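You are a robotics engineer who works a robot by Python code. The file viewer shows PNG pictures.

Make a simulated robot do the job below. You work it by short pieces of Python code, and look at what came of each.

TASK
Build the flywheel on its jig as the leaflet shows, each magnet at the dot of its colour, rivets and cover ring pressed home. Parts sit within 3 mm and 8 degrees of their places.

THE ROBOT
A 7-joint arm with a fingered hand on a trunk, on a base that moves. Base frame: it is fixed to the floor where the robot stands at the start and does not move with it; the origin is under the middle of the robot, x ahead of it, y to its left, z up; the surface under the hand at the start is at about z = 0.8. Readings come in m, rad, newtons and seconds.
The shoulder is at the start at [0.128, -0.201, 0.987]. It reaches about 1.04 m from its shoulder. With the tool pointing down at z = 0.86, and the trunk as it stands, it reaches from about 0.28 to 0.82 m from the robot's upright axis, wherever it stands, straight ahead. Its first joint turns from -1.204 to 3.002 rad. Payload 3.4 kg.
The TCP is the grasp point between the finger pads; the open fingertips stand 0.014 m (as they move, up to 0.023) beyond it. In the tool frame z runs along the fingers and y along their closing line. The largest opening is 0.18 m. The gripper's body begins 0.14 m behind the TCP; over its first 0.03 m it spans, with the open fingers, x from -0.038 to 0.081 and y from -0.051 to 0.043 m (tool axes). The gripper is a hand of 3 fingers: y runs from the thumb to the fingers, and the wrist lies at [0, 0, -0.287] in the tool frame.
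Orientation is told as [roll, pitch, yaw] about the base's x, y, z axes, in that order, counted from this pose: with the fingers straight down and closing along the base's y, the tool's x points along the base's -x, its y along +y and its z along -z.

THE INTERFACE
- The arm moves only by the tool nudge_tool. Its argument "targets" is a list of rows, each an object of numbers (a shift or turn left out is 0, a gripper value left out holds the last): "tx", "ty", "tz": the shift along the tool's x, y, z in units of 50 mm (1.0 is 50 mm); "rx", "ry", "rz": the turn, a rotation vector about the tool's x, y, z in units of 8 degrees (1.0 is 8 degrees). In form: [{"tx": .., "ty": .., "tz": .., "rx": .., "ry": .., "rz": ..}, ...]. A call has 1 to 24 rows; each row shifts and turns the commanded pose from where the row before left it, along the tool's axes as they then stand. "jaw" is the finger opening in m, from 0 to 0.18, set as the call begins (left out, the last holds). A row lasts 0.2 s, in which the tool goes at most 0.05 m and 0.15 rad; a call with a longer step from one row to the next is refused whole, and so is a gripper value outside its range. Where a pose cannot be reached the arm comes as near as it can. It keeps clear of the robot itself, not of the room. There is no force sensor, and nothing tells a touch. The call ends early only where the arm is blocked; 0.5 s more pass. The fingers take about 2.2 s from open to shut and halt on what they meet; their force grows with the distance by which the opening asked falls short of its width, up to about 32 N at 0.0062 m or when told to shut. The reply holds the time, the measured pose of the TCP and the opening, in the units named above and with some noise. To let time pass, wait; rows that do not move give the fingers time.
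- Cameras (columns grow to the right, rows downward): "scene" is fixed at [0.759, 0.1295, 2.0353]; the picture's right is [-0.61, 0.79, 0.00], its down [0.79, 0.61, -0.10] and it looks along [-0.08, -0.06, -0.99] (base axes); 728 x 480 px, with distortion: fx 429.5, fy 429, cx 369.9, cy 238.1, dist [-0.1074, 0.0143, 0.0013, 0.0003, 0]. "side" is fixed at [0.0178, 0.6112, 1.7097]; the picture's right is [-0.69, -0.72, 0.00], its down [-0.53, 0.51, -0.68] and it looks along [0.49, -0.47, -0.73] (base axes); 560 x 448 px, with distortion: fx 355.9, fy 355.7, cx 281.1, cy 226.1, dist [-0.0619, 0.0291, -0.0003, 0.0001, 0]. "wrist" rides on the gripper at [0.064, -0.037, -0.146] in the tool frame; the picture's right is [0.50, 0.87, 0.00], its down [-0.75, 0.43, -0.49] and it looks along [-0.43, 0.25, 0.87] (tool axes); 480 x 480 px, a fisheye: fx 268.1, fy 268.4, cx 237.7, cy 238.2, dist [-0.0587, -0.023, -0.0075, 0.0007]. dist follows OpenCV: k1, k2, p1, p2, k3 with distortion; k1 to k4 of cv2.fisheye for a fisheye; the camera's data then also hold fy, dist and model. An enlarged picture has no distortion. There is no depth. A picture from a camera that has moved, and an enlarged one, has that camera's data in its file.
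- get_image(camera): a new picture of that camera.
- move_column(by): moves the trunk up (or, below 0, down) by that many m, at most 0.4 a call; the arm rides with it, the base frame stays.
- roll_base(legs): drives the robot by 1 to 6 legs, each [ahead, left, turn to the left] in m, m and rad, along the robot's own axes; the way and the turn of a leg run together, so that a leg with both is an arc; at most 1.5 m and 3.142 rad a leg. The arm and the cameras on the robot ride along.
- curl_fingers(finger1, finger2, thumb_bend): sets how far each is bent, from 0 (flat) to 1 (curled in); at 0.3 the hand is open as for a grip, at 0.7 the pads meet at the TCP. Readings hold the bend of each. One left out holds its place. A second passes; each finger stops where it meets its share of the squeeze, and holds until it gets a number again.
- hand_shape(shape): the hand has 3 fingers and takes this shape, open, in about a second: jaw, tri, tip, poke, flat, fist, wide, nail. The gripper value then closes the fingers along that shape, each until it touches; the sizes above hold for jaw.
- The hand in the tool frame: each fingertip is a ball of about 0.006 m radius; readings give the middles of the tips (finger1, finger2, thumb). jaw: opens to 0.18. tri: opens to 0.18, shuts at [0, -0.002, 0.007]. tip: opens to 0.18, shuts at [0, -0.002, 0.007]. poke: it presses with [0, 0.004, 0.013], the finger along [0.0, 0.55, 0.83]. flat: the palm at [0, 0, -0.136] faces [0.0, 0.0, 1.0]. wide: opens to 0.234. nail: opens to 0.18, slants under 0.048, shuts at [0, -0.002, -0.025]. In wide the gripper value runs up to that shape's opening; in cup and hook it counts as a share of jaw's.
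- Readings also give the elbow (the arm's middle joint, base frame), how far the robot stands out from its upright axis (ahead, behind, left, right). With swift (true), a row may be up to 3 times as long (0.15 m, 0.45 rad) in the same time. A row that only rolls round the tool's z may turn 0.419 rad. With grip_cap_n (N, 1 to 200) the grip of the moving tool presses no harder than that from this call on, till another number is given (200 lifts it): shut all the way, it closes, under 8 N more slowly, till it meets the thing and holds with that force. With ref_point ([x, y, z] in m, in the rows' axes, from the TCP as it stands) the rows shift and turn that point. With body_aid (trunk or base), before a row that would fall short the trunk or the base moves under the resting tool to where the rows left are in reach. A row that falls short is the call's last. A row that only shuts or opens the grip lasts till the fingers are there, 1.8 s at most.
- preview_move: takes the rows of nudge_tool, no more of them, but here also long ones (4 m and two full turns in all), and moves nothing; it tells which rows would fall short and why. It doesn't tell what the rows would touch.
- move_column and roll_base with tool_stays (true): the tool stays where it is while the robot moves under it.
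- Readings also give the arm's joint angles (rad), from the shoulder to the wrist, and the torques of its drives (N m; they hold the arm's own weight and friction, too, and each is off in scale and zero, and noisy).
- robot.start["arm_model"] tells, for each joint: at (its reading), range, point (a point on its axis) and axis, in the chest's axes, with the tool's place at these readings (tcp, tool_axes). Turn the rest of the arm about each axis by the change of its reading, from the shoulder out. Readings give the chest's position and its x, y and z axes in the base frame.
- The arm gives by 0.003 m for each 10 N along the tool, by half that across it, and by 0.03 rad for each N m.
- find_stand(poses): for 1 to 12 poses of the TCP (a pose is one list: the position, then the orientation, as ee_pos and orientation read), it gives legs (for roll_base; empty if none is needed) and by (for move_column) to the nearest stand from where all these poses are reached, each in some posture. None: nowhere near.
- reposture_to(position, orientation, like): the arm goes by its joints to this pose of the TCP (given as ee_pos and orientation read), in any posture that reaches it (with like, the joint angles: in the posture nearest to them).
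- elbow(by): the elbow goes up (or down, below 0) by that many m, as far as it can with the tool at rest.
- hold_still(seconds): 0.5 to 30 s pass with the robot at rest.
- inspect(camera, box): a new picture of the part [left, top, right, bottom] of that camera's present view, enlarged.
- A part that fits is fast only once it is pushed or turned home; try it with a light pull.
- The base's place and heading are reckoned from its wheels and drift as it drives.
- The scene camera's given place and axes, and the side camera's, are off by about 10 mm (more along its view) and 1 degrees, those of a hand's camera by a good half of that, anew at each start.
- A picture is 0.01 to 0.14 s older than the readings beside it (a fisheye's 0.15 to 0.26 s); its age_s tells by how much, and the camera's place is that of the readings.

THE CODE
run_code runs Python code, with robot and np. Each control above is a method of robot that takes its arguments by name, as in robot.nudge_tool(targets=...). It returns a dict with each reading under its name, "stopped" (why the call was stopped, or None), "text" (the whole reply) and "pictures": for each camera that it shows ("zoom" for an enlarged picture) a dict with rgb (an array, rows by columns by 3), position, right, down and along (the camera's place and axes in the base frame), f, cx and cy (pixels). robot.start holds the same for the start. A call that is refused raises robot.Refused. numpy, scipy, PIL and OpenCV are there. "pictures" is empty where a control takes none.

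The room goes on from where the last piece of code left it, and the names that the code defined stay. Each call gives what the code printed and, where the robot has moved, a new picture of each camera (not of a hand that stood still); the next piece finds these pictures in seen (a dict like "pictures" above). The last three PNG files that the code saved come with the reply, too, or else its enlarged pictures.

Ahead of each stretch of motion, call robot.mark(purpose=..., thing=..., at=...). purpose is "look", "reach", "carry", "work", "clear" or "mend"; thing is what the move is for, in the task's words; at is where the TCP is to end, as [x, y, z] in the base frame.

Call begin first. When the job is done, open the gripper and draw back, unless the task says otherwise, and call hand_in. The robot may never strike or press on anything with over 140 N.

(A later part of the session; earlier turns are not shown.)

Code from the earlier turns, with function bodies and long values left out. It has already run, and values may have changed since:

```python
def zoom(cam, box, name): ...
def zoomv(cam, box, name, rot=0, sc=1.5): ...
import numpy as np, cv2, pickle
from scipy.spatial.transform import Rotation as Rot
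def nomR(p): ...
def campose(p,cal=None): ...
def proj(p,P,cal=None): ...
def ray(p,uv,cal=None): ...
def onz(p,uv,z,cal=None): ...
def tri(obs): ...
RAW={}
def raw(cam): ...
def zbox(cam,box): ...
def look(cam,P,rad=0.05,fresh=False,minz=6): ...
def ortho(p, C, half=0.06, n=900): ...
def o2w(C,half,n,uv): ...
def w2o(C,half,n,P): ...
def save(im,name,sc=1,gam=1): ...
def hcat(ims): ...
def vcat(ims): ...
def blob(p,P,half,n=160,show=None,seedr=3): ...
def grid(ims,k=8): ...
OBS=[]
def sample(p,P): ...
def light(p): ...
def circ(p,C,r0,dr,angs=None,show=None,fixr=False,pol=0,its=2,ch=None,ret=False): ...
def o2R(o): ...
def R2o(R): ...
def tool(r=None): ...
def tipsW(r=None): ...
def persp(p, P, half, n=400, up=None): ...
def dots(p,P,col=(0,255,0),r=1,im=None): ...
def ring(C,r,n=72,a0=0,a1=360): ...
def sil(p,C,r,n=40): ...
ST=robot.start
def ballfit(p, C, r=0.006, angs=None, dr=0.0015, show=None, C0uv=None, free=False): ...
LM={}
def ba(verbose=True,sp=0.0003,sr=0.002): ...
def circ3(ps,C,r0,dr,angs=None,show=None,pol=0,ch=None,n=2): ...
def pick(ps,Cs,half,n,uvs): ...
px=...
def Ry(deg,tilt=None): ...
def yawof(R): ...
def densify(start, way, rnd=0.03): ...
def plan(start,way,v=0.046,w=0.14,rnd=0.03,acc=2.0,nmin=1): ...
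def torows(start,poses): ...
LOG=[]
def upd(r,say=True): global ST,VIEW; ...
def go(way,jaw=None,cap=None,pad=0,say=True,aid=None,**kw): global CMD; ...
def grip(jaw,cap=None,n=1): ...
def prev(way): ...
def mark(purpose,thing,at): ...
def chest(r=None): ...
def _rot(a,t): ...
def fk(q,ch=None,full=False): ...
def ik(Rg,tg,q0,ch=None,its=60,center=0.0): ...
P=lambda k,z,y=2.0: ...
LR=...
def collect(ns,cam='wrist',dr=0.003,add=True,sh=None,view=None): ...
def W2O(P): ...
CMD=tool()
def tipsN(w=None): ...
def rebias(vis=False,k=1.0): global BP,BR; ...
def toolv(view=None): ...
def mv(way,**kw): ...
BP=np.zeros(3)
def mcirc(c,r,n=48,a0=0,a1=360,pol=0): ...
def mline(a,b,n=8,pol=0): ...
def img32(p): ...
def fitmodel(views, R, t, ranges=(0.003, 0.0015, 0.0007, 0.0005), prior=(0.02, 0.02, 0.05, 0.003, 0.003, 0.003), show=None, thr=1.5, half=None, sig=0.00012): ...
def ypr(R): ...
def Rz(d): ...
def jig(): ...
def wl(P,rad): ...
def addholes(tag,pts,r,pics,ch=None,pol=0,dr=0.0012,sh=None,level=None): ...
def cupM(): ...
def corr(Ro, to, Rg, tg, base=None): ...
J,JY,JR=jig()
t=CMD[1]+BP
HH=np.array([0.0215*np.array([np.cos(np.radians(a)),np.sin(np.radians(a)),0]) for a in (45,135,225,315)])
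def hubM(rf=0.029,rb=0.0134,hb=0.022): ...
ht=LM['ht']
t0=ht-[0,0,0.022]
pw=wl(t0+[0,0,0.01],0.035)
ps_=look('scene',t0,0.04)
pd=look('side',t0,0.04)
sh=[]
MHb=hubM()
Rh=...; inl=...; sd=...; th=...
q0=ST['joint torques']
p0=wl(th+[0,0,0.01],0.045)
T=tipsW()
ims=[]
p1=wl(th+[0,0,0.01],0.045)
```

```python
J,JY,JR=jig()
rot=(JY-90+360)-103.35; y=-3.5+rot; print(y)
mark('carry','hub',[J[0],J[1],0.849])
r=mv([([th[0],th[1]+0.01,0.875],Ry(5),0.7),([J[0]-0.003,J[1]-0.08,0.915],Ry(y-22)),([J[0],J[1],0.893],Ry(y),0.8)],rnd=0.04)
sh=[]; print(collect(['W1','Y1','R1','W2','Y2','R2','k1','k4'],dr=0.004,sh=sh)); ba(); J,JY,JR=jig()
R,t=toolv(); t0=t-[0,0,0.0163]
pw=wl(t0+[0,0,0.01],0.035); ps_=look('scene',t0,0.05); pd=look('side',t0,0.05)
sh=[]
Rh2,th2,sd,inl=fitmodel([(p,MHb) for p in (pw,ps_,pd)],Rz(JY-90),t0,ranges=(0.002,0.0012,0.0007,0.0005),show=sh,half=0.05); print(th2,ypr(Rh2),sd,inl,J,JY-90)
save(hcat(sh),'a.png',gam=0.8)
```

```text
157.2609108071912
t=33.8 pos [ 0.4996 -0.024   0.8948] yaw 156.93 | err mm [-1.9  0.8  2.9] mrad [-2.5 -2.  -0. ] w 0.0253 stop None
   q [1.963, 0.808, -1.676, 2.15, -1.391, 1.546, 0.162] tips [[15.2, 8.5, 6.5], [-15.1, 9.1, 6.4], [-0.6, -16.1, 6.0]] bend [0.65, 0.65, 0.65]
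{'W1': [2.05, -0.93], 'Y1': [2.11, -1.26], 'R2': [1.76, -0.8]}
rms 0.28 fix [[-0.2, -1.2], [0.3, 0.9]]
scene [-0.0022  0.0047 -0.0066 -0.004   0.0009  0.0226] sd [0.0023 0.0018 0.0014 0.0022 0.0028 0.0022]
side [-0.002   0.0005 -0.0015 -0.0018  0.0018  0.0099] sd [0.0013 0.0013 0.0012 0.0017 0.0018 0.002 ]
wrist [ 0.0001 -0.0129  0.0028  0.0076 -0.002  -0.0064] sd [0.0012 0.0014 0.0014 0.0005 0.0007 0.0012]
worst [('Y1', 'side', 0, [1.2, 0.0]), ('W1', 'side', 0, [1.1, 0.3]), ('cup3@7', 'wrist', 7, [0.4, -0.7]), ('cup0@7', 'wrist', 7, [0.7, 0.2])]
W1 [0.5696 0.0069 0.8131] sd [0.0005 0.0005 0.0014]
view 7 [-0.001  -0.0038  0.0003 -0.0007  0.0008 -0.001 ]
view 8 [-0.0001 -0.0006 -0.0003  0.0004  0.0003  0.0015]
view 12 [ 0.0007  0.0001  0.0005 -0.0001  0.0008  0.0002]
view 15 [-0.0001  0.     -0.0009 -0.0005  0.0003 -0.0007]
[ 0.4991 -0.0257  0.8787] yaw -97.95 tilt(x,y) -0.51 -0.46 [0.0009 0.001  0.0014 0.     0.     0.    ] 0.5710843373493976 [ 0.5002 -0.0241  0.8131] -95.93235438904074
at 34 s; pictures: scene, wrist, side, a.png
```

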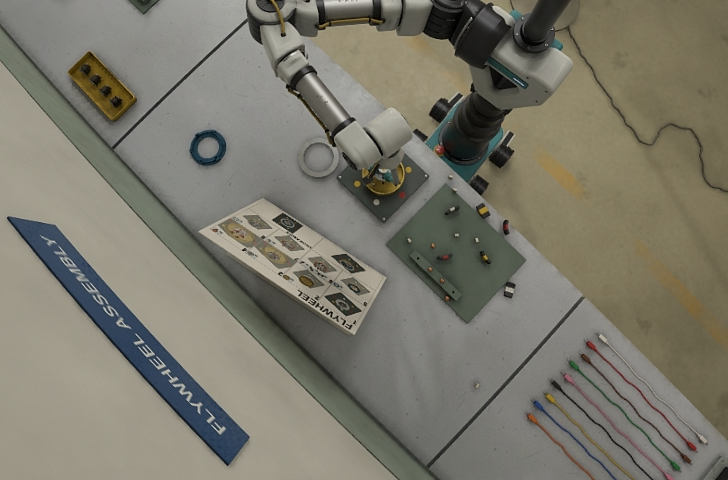

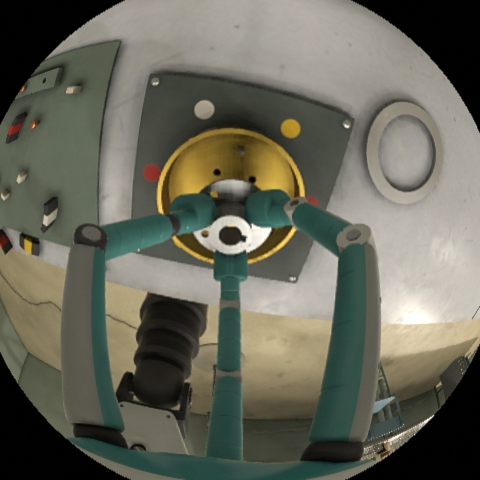

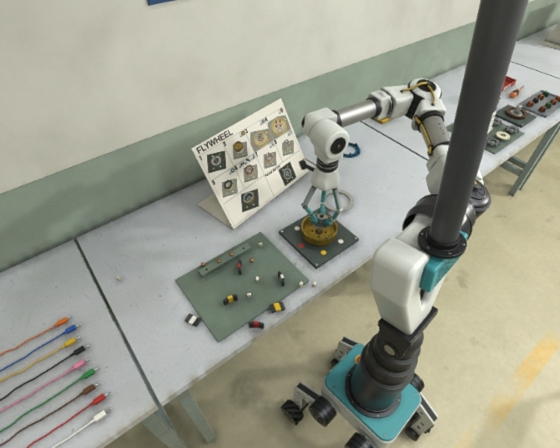

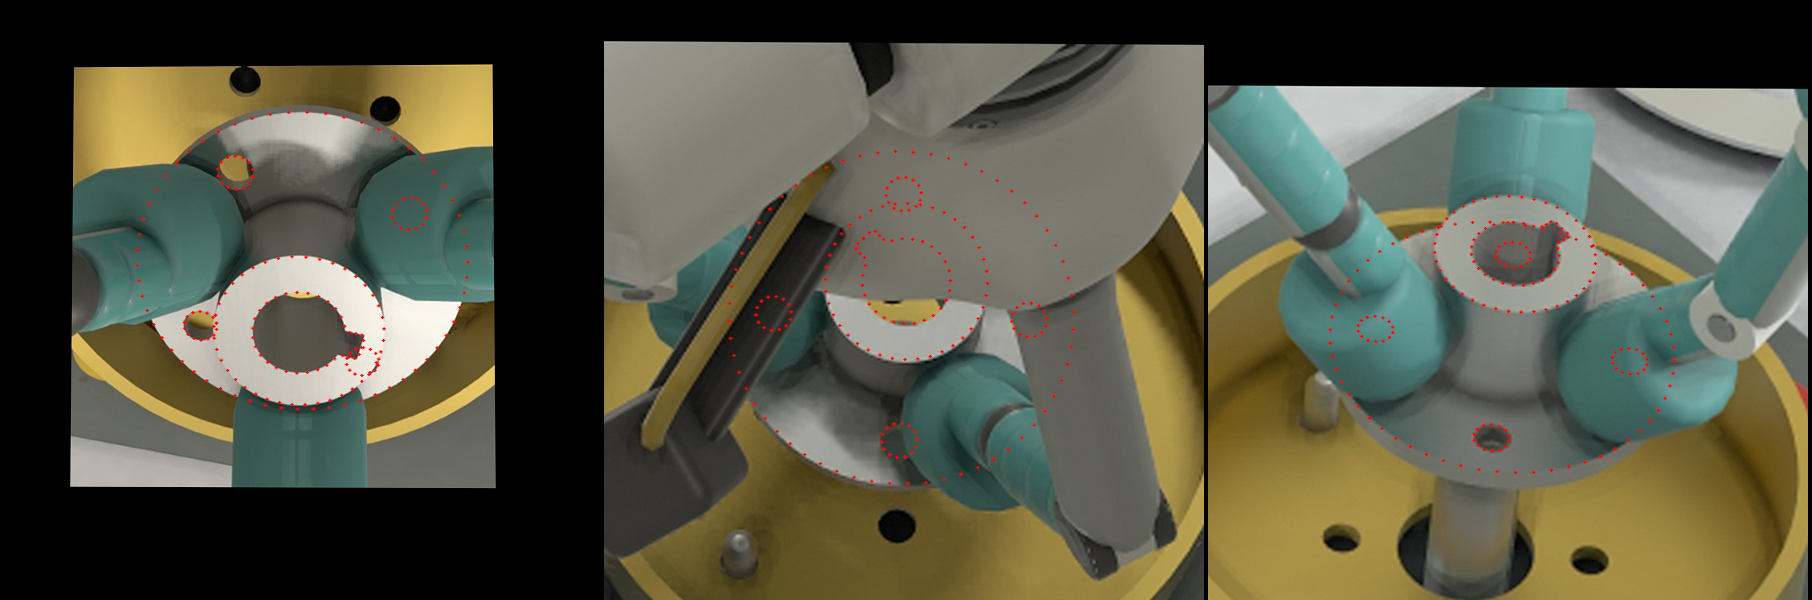

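```python
lib14=r'''
FD=np.array([[.866,.5,0],[-.866,.5,0],[0,-1,0]])
def sleeve(tip,i,th,a0=0.003,a1=-0.021,rs=0.012,off=0.006,rho=0.003,n=24):
    # tool-frame points on the sleeve of finger i, slant th (deg)
    o=FD[i]; z=np.array([0,0,1.]); c,s=np.cos(np.radians(th)),np.sin(np.radians(th))
    ax=z*c-o*s; out=o*c+z*s; lat=np.cross(ax,out); a=np.linspace(0,2*np.pi,n,endpoint=False); U=np.cos(a)[:,None]*out+np.sin(a)[:,None]*lat; L=[]
    for ph in np.radians([0,30,60,90]):
        rr=rs-rho+rho*np.cos(ph)
        L.append(tip+out*off+ax*(a0-rho+rho*np.sin(ph))+rr*U); L.append(tip+out*off+ax*(a1+rho-rho*np.sin(ph))+rr*U)
    return np.vstack(L)
def hull(q,P,im,col=(255,0,0)):
    uv=proj(q,P).astype(np.float32); h=cv2.convexHull(uv)
    cv2.polylines(im,[np.round(h*8).astype(np.int32)],True,col,1,cv2.LINE_AA,3); return im
'''
open('lib14.py','w').write(lib14); exec(lib14)
R,t=toolv(); tips=np.array(ST['fingertips']); ims=[]
for p in (pd,wl(th2+[0,0,0.01],0.05)):
    q=persp(p,th2+[0,0,0.01],0.05,900,up=[0,0,1]); im=q['rgb'].copy()
    for i in range(3):
        S=sleeve(tips[i],i,50)@R.T+t; hull(q,S,im); print(i,(S[:,2].min()-th2[2])*1000)
        im=dots(q,sil(q,tips[i]@R.T+t,0.006),(255,255,0),im=im)
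        im=dots(q,[(tips[i]+0.0357*(FD[i]*np.sin(np.radians(50))-np.array([0,0,np.cos(np.radians(50))])))@R.T+t],(0,0,255),r=3,im=im)
    ims.append(im)
save(hcat(ims),'a.png',gam=0.8)
```

```text
0 -5.396137383049782
1 -5.389921052947666
2 -5.107260789317447
0 -5.396137383049782
1 -5.389921052947666
2 -5.107260789317447
at 34 s; pictures: a.png
```

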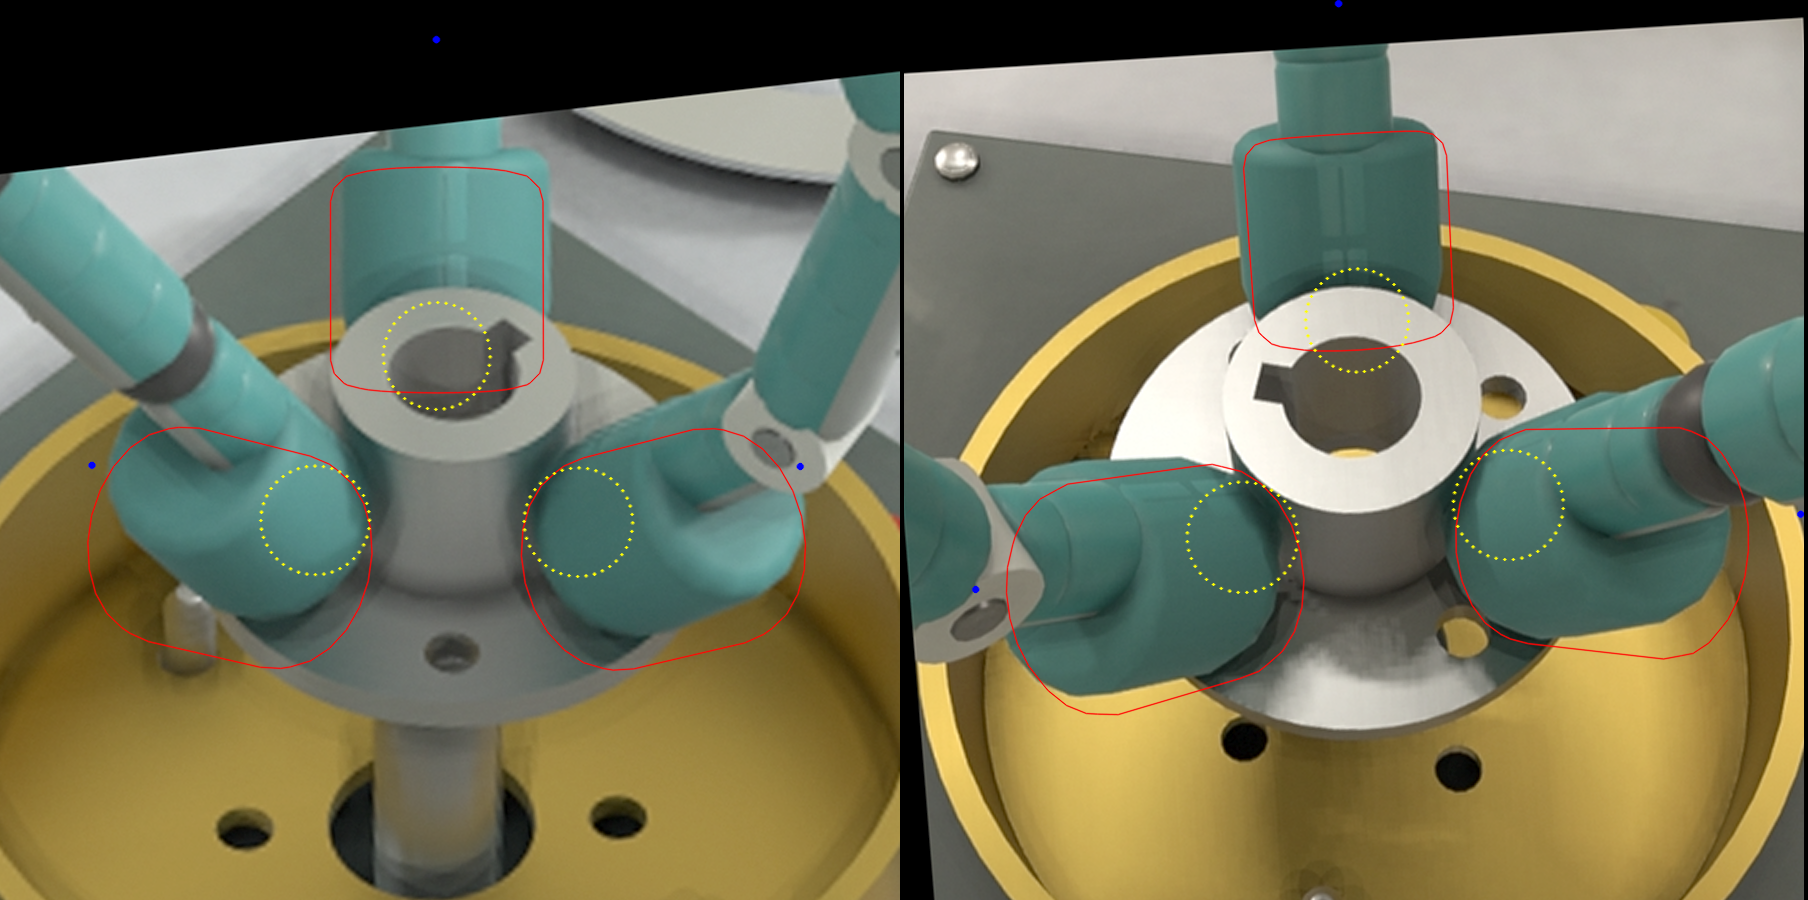

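```python
rebias(vis=True)
p1,R1=corr(Rh2,th2,Rz(JY-90),[J[0],J[1],0.8685])
r=go([(p1,R1,0.25),(p1+[0,0,-0.008],R1,0.15)],rnd=0.002)
def hubfit(z,show=True):
    collect(['W1','Y1','R1','W2','Y2','R2'],dr=0.003); ba(False); J,JY,JR=jig()
    t0=np.array([J[0],J[1],z]); ps=[wl(t0+[0,0,0.01],0.035),look('scene',t0,0.05),look('side',t0,0.05)]; sh=[]
    a=fitmodel([(p,MHb) for p in ps],Rz(JY-90),t0,ranges=(0.002,0.0012,0.0007,0.0005),show=sh,half=0.05); print(a[1],ypr(a[0]),a[2],a[3],J,JY-90)
    save(hcat(sh),'a.png',gam=0.8); return a[:2]
Rh2,th2=hubfit(0.8605)
```

```text
t=34.9 pos [ 0.5018 -0.0229  0.8756] yaw 158.88 | err mm [-0.8  0.2  1.9] mrad [ 3.2  2.1 -1.2] w 0.0254 stop None
   q [1.904, 0.794, -1.703, 2.133, -1.445, 1.517, 0.124] tips [[15.2, 8.5, 6.5], [-14.7, 8.9, 5.8], [-0.6, -16.1, 6.0]] bend [0.65, 0.65, 0.65]
[ 0.5    -0.024   0.8604] yaw -96.00 tilt(x,y) 1.23 0.15 [0.0011 0.001  0.0013 0.     0.     0.    ] 0.46618357487922707 [ 0.4999 -0.0239  0.813 ] -95.92357350340498
at 35 s; pictures: scene, wrist, side, a.png
```

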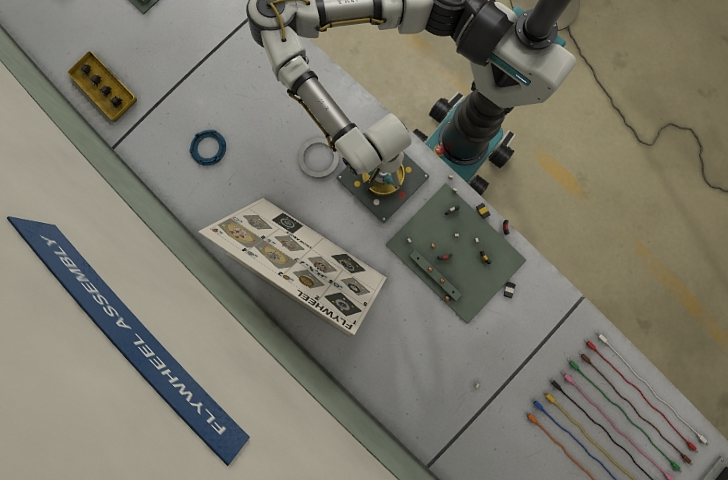

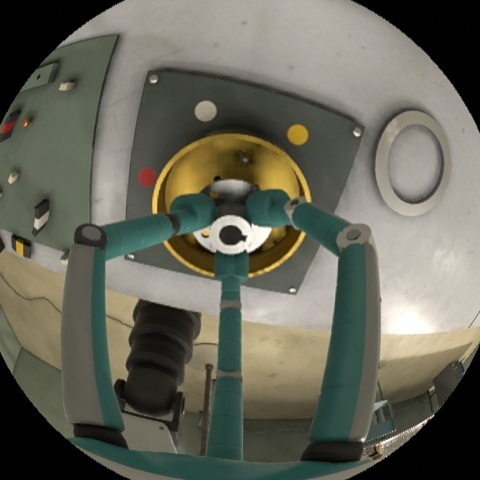

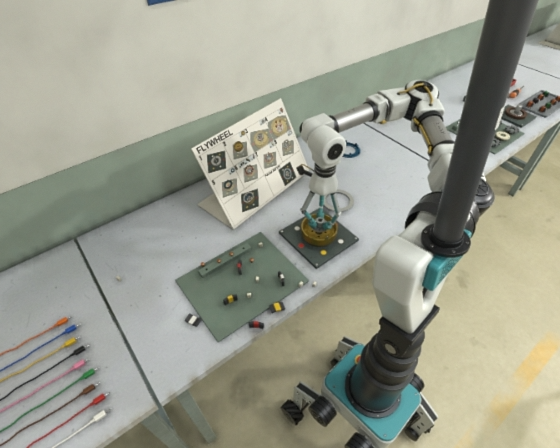

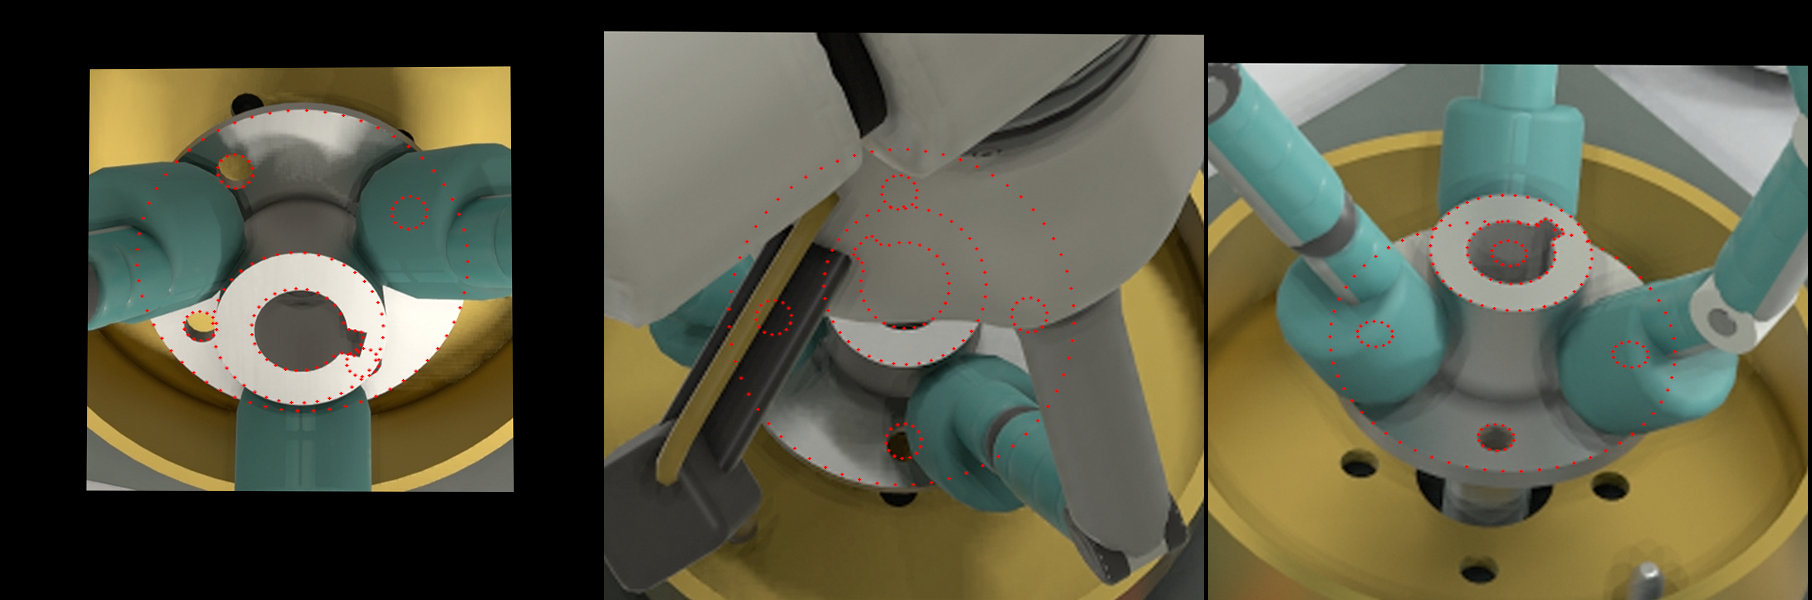

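```python
r=go([(CMD[1]+[0,0,-0.0295],CMD[0],0.15)])
print(ST['joint torques'])
Rh2,th2=hubfit(0.8316)
```

```text
t=36.4 pos [ 0.502  -0.0214  0.848 ] yaw 158.77 | err mm [-0.6  1.7  3.8] mrad [ 2.5  0.2 -3.1] w 0.0254 stop None
   q [1.854, 0.792, -1.728, 2.138, -1.506, 1.484, 0.133] tips [[15.2, 8.5, 6.5], [-15.8, 9.5, 4.8], [-0.6, -16.1, 6.0]] bend [0.65, 0.65, 0.65]
[19.03, -1.67, 8.9, 0.08, 0.48, -0.11, 0.15]
[ 0.4998 -0.0236  0.8319] yaw -97.07 tilt(x,y) 0.15 0.06 [0.0011 0.0011 0.0014 0.     0.     0.    ] 0.41232227488151657 [ 0.5    -0.0239  0.8129] -95.92479178096494
at 36 s; pictures: scene, wrist, side, a.png
```

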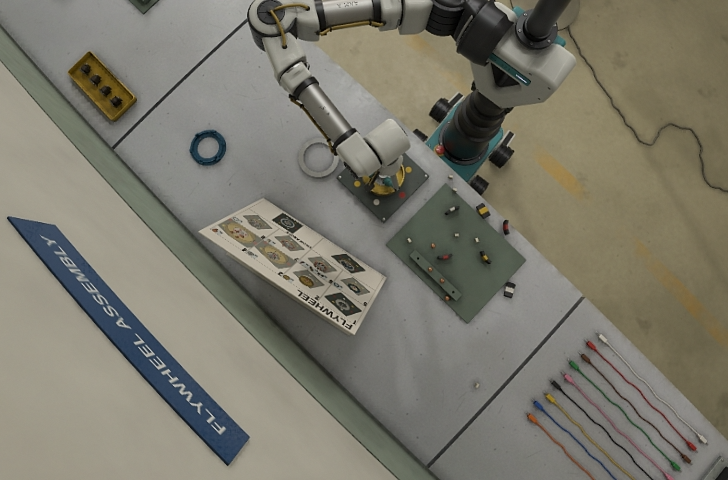

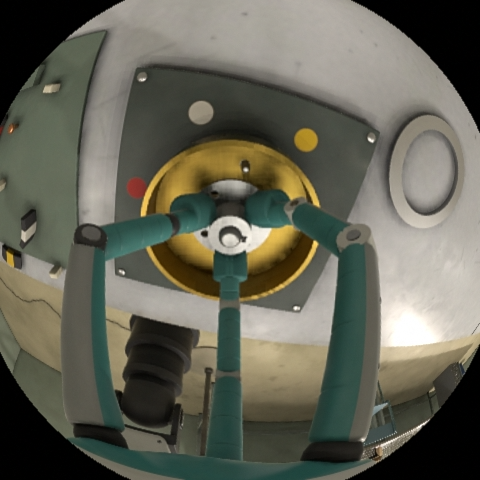

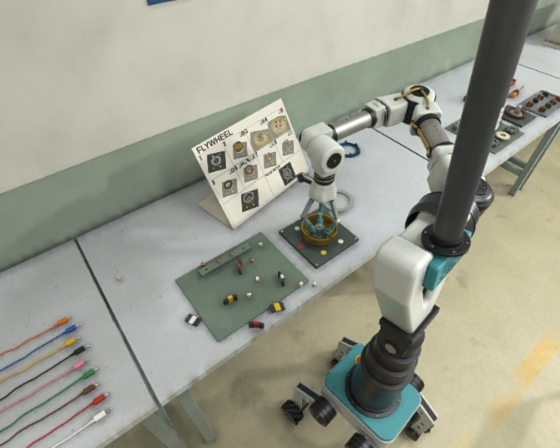

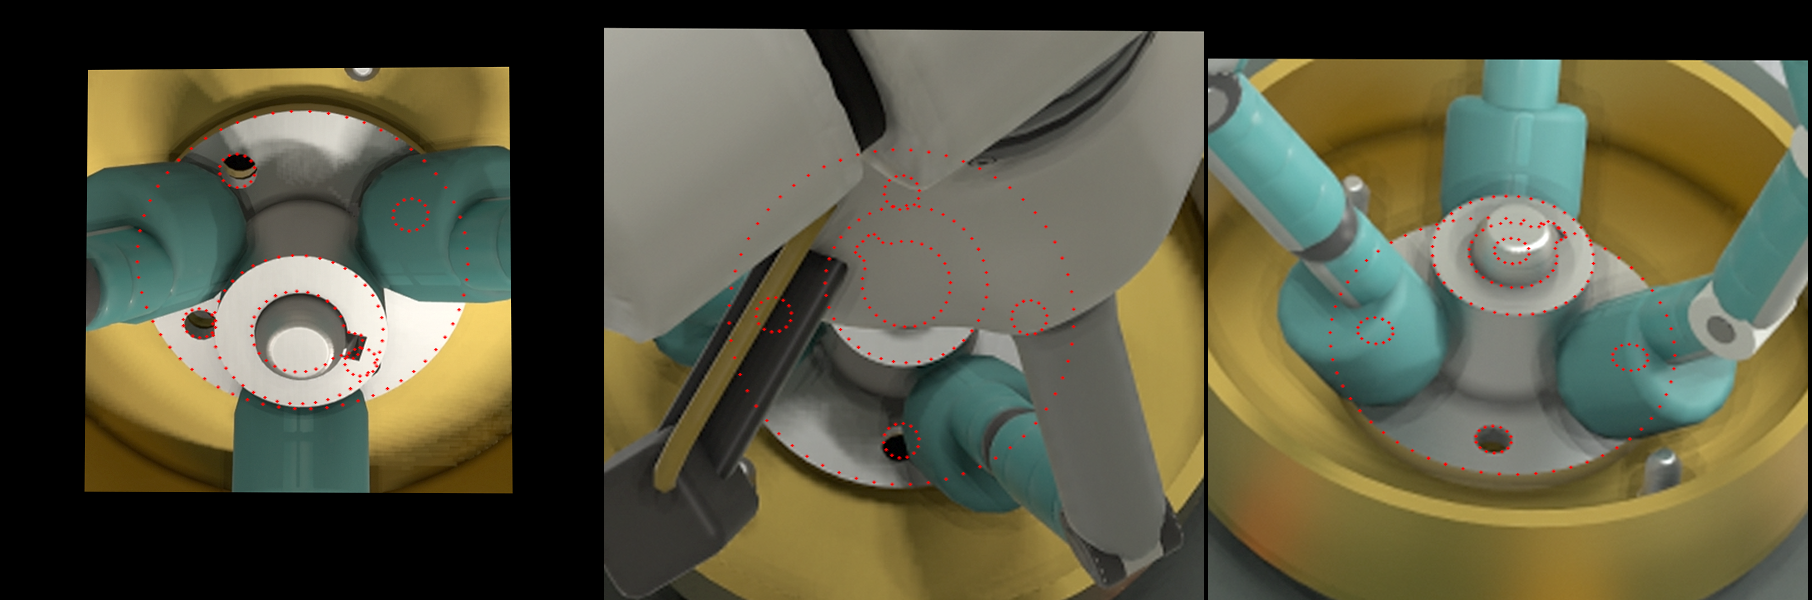

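```python
J,JY,JR=jig(); HP=HH@Rz(JY).T+[J[0],J[1],0.8317]; ims=[]
for i,P in enumerate(HP):
    for c in ['wrist','scene','side']:
        p=wl(P,0.008) if c=='wrist' else look(c,P,0.01)
        C,r_,e=circ(p,P,0.003,0.001)
        print(i,c,np.round((C-P)*1000,2),round(r_,5),round(e,5),'ang %.2f'%((np.degrees(np.arctan2(*(C-J)[1::-1]))-JY)%90))
        ims.append(ortho(p,P,0.006,300))
save(grid(ims,6),'a.png',gam=0.7)
```

```text
0 wrist [-0.09 -0.28  0.  ] 0.00308 2e-05 ang 44.56
0 scene [0.63 0.15 0.  ] 0.00307 9e-05 ang 44.26
0 side [-0.4  -0.46  0.  ] 0.00266 0.00026 ang 44.72
1 wrist [-0.36  0.3   0.  ] 0.00307 2e-05 ang 45.24
1 scene [-0.08  0.1   0.  ] 0.00332 0.0003 ang 45.01
1 side [0.24 0.54 0.  ] 0.003 7e-05 ang 43.62
2 wrist [0.2  0.42 0.  ] 0.0034 0.00028 ang 44.46
2 scene [0.78 0.23 0.  ] 0.00279 0.00029 ang 45.86
2 side [ 0.29 -0.05  0.  ] 0.00298 0.00037 ang 45.61
3 wrist [ 0.03 -0.83  0.  ] 0.00296 0.00032 ang 43.71
3 scene [-0.71  0.63  0.  ] 0.00249 0.00023 ang 44.57
3 side [0.26 0.94 0.  ] 0.0033 0.00028 ang 47.17
at 36 s; pictures: a.png
```

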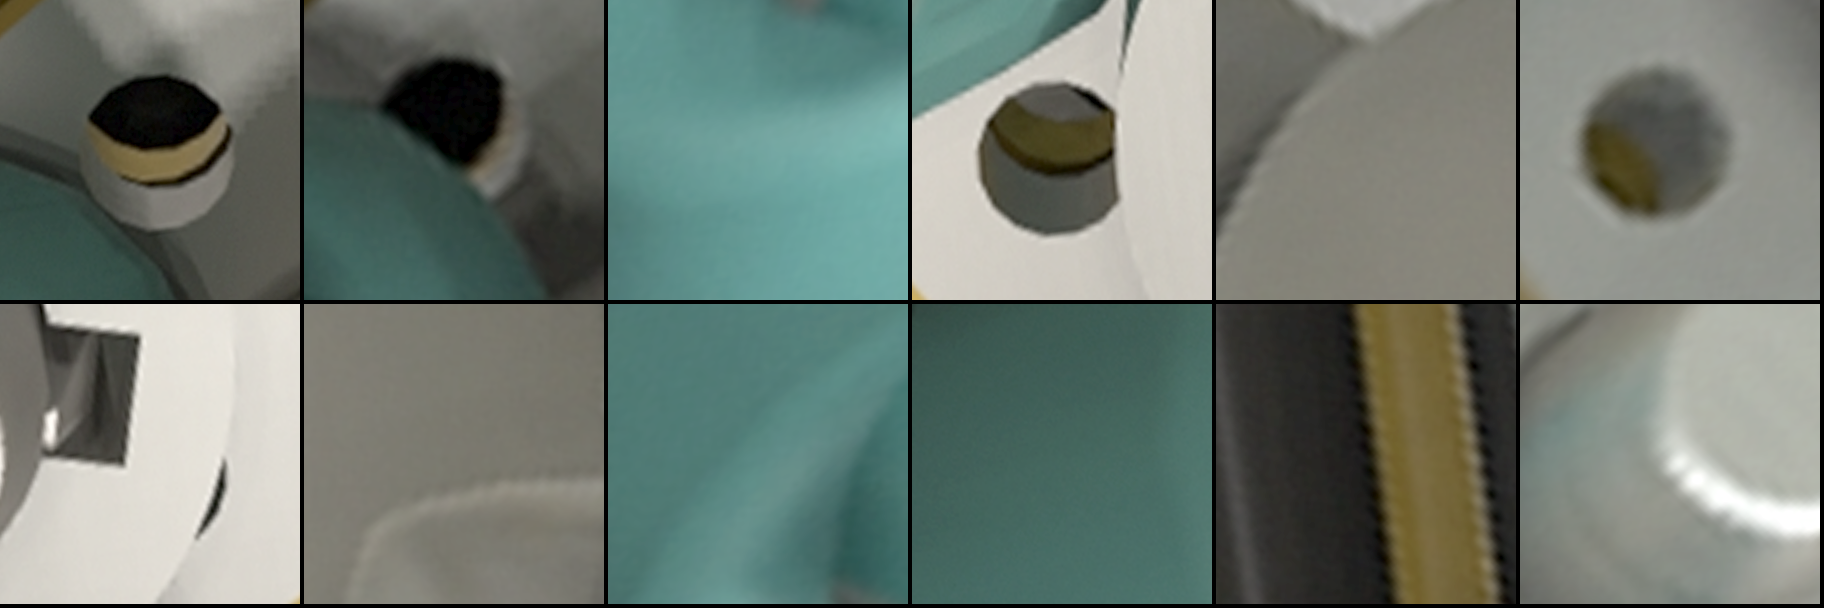

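```python
PW={k:onz(RAW['scene'],v,0.815) for k,v in px.items()}
ims=[]; RV={}
for k in ['r1','r2','r3','r4']:
    ps_=look('scene',PW[k],0.02); pd=look('side',PW[k],0.02)
    P,r_,e=circ(ps_,PW[k]*[1,1,0]+[0,0,0.823],0.0057,0.003,ch=[-1,0.6,0.4],its=3); print(k,P,r_,e); RV[k]=P
    q=persp(pd,P-[0,0,0.007],0.016,480,up=[0,0,1]); im=q['rgb'].copy()
    im=dots(q,[P*[1,1,0]+[0,0,z] for z in np.arange(0.80,0.8301,0.005)],(0,255,0),r=2,im=im)
    im=dots(q,ring(P,0.0057,30),(255,0,0),im=im); ims.append(im)
print(LM['k1'],LM['k4'])
save(hcat(ims),'a.png',gam=0.7)
# leaflet's rivet drawing
```

```text
r1 [0.5707 0.2087 0.823 ] 0.005748514304631134 3.1676194623761565e-05
r2 [0.628  0.2428 0.823 ] 0.005788126534839213 3.076390644966322e-05
r3 [0.6303 0.2869 0.823 ] 0.006123403280308117 0.0006166141138779745
r4 [0.6627 0.3284 0.823 ] 0.00576949548870861 3.51256100251684e-05
[0.6377 0.332  0.8195] [0.6237 0.1975 0.8196]
at 36 s; pictures: a.png
```

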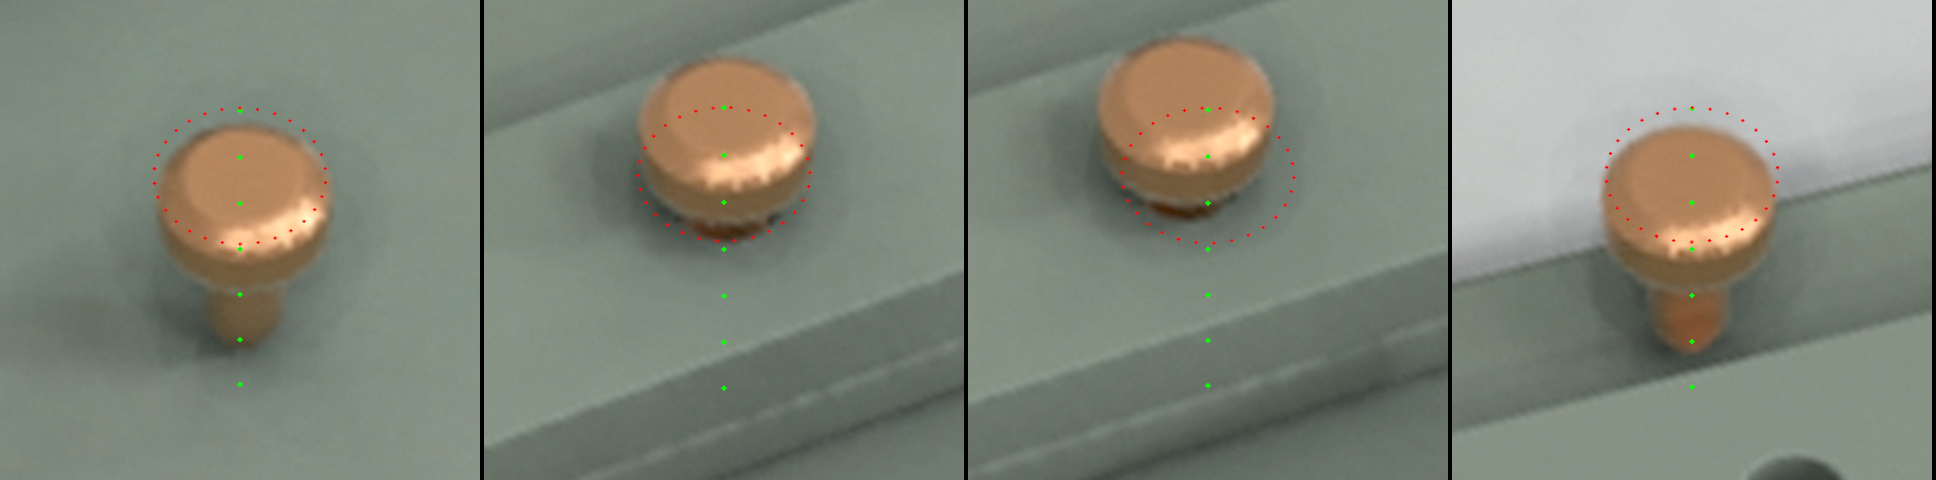

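```python
mark('clear','hub',[J[0],J[1],0.89])
r=grip(0.04)
t=CMD[1]+BP; r2=RV['r2']
r=mv([(t+[0,0,0.04],Ry(159),0.6)],say=False)
mark('reach','rivet',[r2[0],r2[1],0.8335])
r=mv([([0.53,0.04,0.90],Ry(157)),([r2[0],r2[1],0.862],Ry(149),0.8)],jaw=0.024)
sh=[]; print(collect(['W1','Y1','R1','W2','Y2','R2','k1','k4'],dr=0.003,sh=sh)); ba()
R,t=toolv(); tips=np.array(ST['fingertips']); ims=[]; SP=[]
for c in ('side','scene','wrist'):
    p=wl(t,0.06) if c=='wrist' else look(c,t,0.055); SP.append(p)
    q=persp(p,t,0.055,900,up=[0,0,1]); im=q['rgb'].copy()
    for i in range(3):
        im=dots(q,sil(q,tips[i]@R.T+t,0.006),(255,255,0),im=im)
    save(im,'%s.png'%c,gam=0.8)
```

```text
t=38.0 pos [ 0.5011 -0.0224  0.8471] yaw 158.77 | err mm [-1.5  0.7  2.9] mrad [ 3.2  2.1 -3.2] w 0.0401 stop None
   q [1.852, 0.794, -1.73, 2.136, -1.508, 1.482, 0.131] tips [[23.7, 13.1, 6.3], [-22.2, 13.8, 7.0], [0.3, -26.8, 8.2]] bend [0.61, 0.61, 0.61]
t=42.0 pos [0.6285 0.243  0.8631] yaw 149.26 | err mm [-1.9  1.4  3.3] mrad [-0.5  1.4  3.5] w 0.0233 stop None
   q [1.834, 0.052, -1.695, 1.311, -1.415, 1.487, 0.211] tips [[16.1, 9.4, 7.4], [-15.9, 8.9, 7.6], [0.4, -18.3, 5.9]] bend [0.65, 0.65, 0.64]
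{'W1': [0.51, 3.2], 'Y1': [0.71, 4.27], 'Y2': [1.83, 3.57], 'R2': [0.98, 2.83], 'k1': [-0.32, 0.79]}
rms 0.3 fix [[-0.4, -1.3], [0.1, 0.8]]
scene [-0.0011  0.0045 -0.0075 -0.0031  0.0024  0.0225] sd [0.0021 0.0017 0.0012 0.0021 0.0026 0.002 ]
side [-0.0016  0.0005 -0.0021 -0.0018  0.003   0.0092] sd [0.0012 0.0012 0.0011 0.0014 0.0017 0.0017]
wrist [ 0.0002 -0.012   0.0025  0.0076 -0.0019 -0.0066] sd [0.001  0.0011 0.0012 0.0004 0.0007 0.0012]
worst [('Y2', 'side', 0, [-0.1, 1.2]), ('W1', 'side', 0, [1.0, 0.1]), ('Y2', 'wrist', 20, [0.9, -0.4]), ('Y1', 'side', 0, [0.8, 0.1])]
W1 [0.5693 0.0073 0.8127] sd [0.0003 0.0003 0.0014]
view 15 [ 0.0009  0.0005 -0.0007 -0.0008  0.0008 -0.0011]
view 16 [-0.0007 -0.0003 -0.0011  0.0002 -0.0004  0.0002]
view 17 [ 0.0003  0.0004  0.0003 -0.0002  0.0004  0.0009]
view 20 [-0.0025  0.0013  0.0009  0.0005 -0.0003  0.0007]
at 42 s; pictures: scene, wrist, side, side.png, scene.png, wrist.png
```

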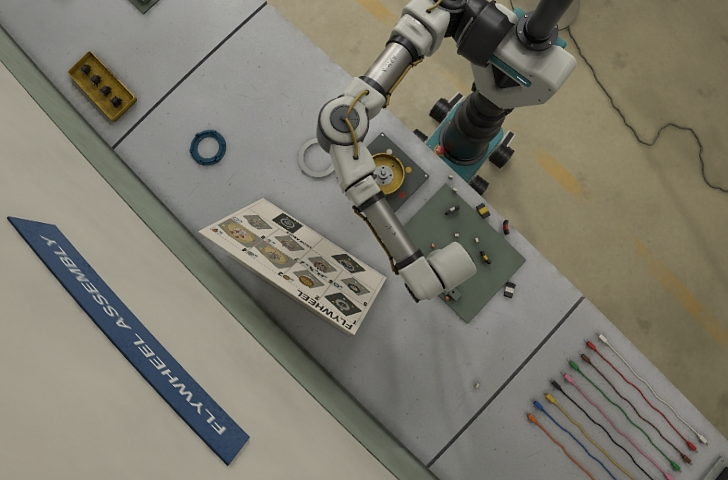

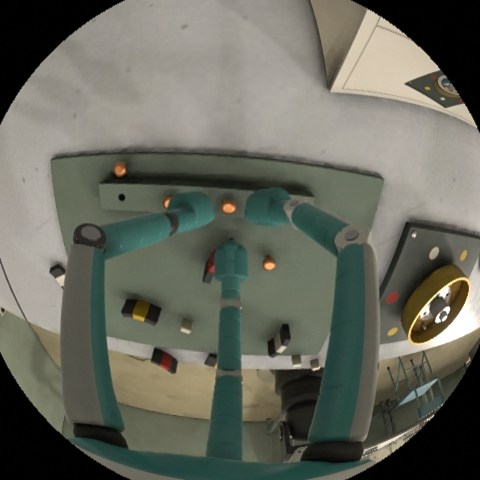

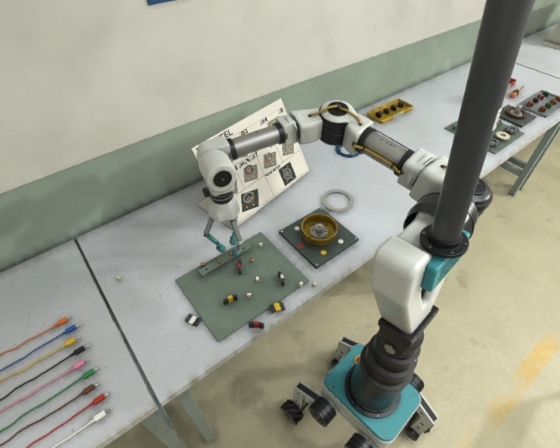

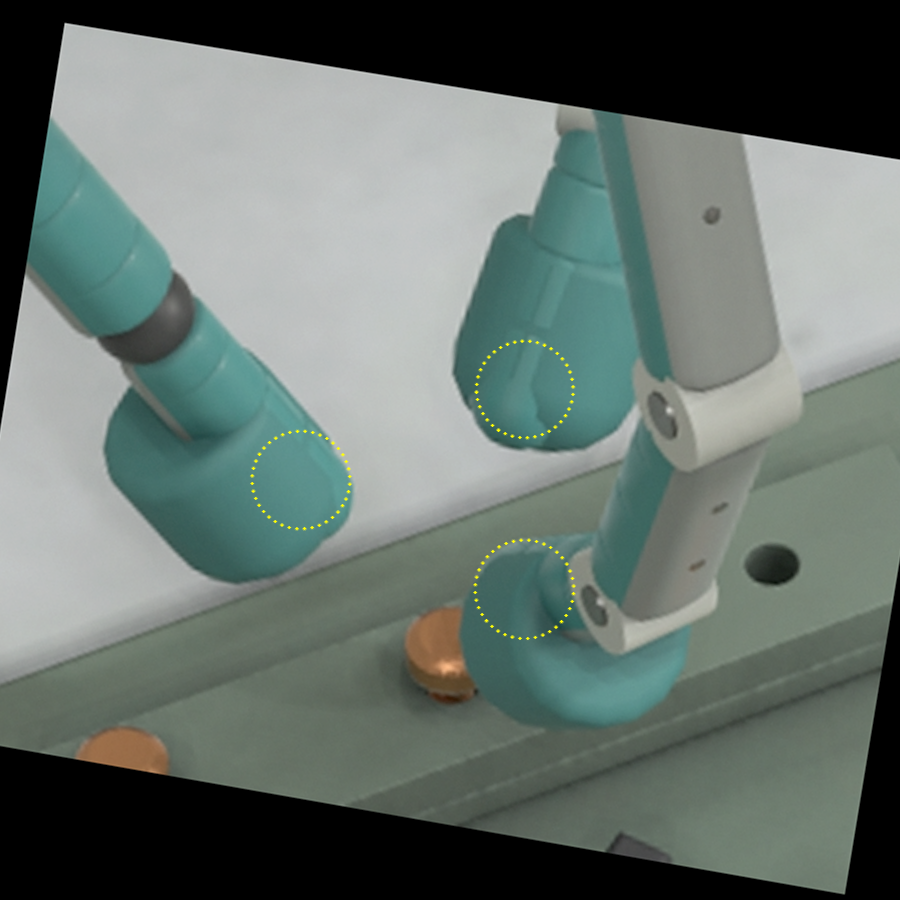

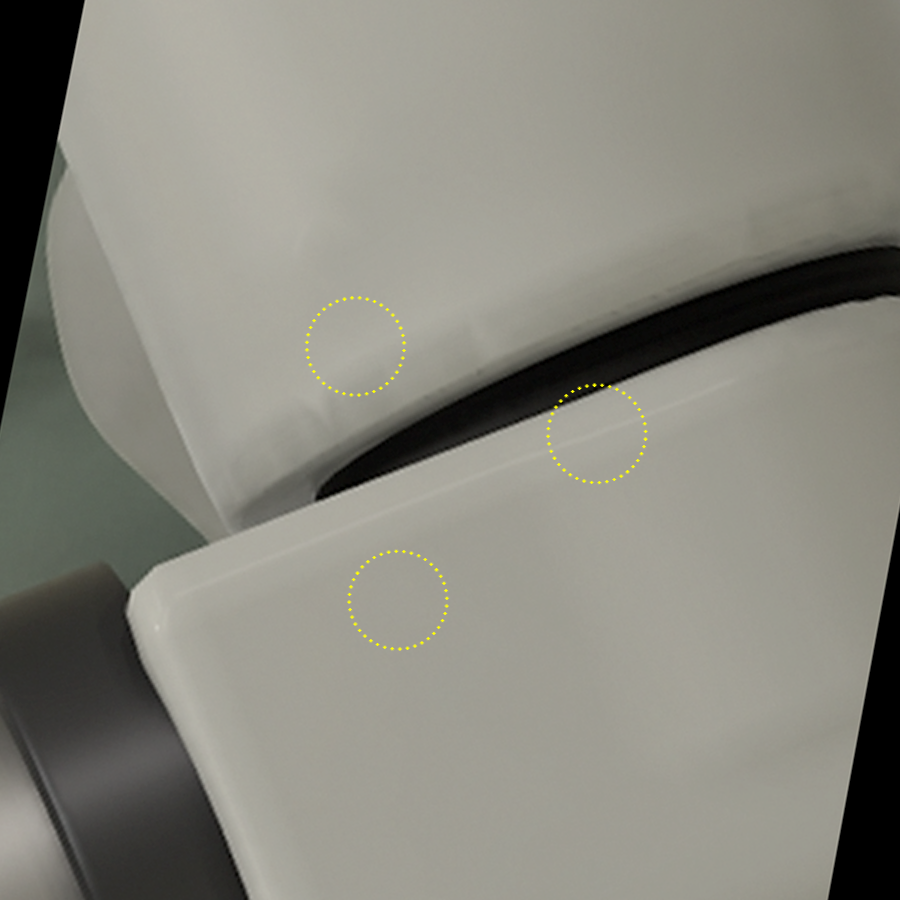

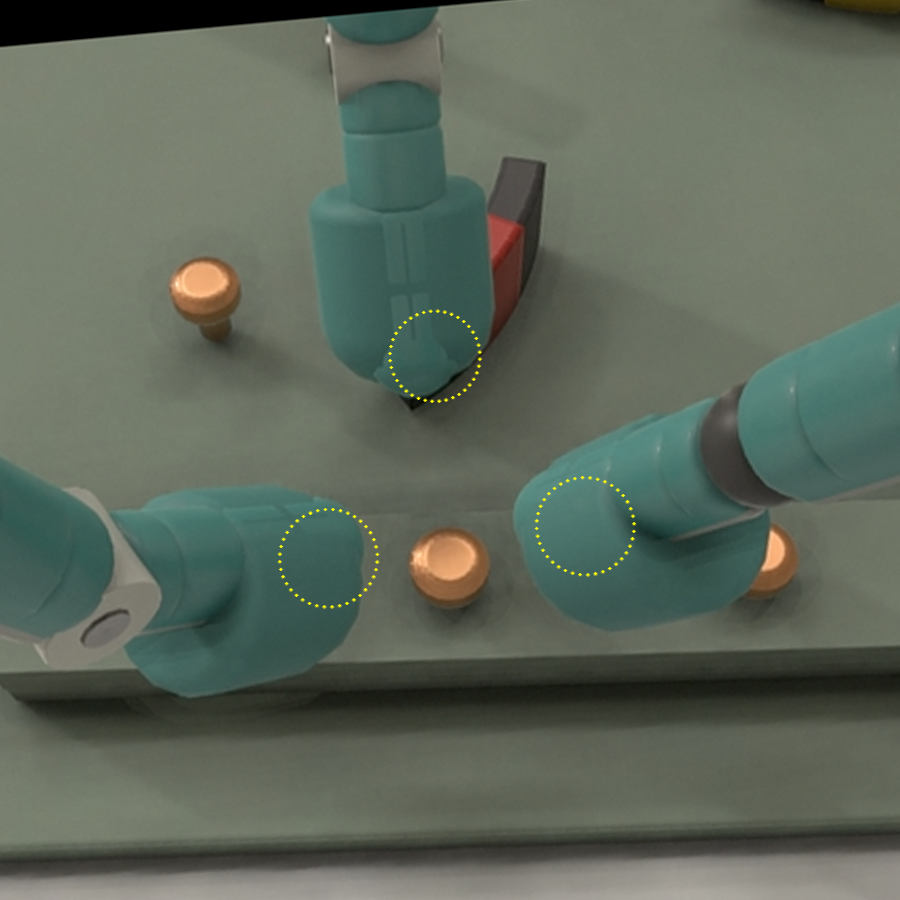

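```python
R,t=tool()
print('cam from readings',t+R@np.array([0.064,-0.037,-0.146]))
for o in OBS:
    if o[1]['cam']=='wrist' and o[4] in (15,16,17,20): print(o[4],o[0],o[1]['position'],o[1]['along'])
print(SP[2]['position'],SP[2]['along'],RAW['wrist']['position'],RAW['wrist']['along'],seen['wrist']['position'],seen['wrist']['along'])
p=look('wrist',t,0.03); print(p['position'],p['along'])
R_,t_=tool(robot.start); print(R_.T@(robot.start['pictures']['wrist']['position']-t_), R_.T@nomR(robot.start['pictures']['wrist']))
```

```text
cam from readings [0.7029 0.2418 1.0088]
15 W1 [ 0.5741 -0.0159  1.0408] [-0.4904 -0.0615 -0.8694]
15 Y1 [ 0.5741 -0.0159  1.0408] [-0.4904 -0.0615 -0.8694]
15 R2 [ 0.5741 -0.0159  1.0408] [-0.4904 -0.0615 -0.8694]
16 W1 [ 0.5757 -0.0103  1.0214] [-0.4956 -0.0792 -0.8649]
16 Y1 [ 0.5757 -0.0103  1.0214] [-0.4956 -0.0792 -0.8649]
16 R2 [ 0.5757 -0.0103  1.0214] [-0.4956 -0.0792 -0.8649]
17 W1 [ 0.5762 -0.0107  0.9929] [-0.4963 -0.0812 -0.8644]
17 Y1 [ 0.5762 -0.0107  0.9929] [-0.4963 -0.0812 -0.8644]
17 R2 [ 0.5762 -0.0107  0.9929] [-0.4963 -0.0812 -0.8644]
20 W1 [0.7023 0.2396 1.0076] [-0.4962  0.0106 -0.8681]
20 Y1 [0.7023 0.2396 1.0076] [-0.4962  0.0106 -0.8681]
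20 Y2 [0.7023 0.2396 1.0076] [-0.4962  0.0106 -0.8681]
20 R2 [0.7023 0.2396 1.0076] [-0.4962  0.0106 -0.8681]
20 k1 [0.7023 0.2396 1.0076] [-0.4962  0.0106 -0.8681]
[0.7023 0.2396 1.0076] [-0.4962  0.0106 -0.8681] [0.7023 0.2396 1.0076] [-0.4962  0.0106 -0.8681] [0.7023 0.2396 1.0076] [-0.4962  0.0106 -0.8681]
[0.7023 0.2396 1.0076] [-0.4962  0.0106 -0.8681]
[ 0.0651 -0.0379 -0.146 ] [[ 0.5004 -0.752  -0.429 ]
 [ 0.8658  0.4335  0.25  ]
 [-0.002  -0.4965  0.868 ]]
at 42 s; pictures: 359_zoom.png
```

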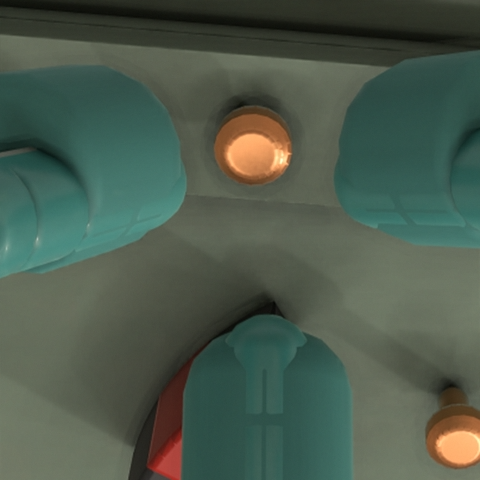

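```python
VP={}
for o in OBS:
    if o[1]['cam']=='wrist': VP[o[4]]=o[1]
Ms=[];Ts=[]
for v,p in sorted(VP.items()):
    s=robot.start if v==0 else LOG[v-1][0]; R,t=tool(s); Ms.append(R.T@nomR(p)); Ts.append(R.T@(p['position']-t))
    print(v,np.round(Ts[-1]*1000,1),np.round(Rot.from_matrix(Ms[-1]@Ms[0].T).as_rotvec()*1000,1))
print(np.mean(Ts,0)*1000,np.std(Ts,0)*1000); print(Rot.from_matrix(np.array(Ms)).mean().as_matrix())
```

```text
0 [  65.1  -37.9 -146. ] [0. 0. 0.]
3 [  65.   -38.  -145.2] [3.7 1.9 2.4]
4 [  64.2  -38.1 -143.3] [4.8 2.9 0.2]
5 [  63.7  -37.8 -144.4] [ 3.6  6.8 -1. ]
7 [  63.9  -39.1 -144.4] [5.4 2.3 0.6]
8 [  66.1  -37.8 -144.6] [2.2 2.5 2.9]
12 [  64.9  -37.4 -144.3] [2.9 2.5 1.9]
15 [  65.7  -36.1 -146. ] [ 5.9 -0.  -1. ]
16 [  63.1  -36.8 -146.8] [7.6 3.8 1.2]
17 [  64.3  -35.2 -145.7] [ 4.9  2.1 -0.5]
20 [  64.6  -34.8 -144.8] [5.9 0.9 0.7]
[  64.5977  -37.191  -145.0469] [0.8325 1.2662 0.9635]
[[ 0.4999 -0.7534 -0.4272]
 [ 0.8661  0.4351  0.246 ]
 [ 0.0006 -0.4929  0.8701]]
at 42 s; pictures: none, as the robot has not moved
```

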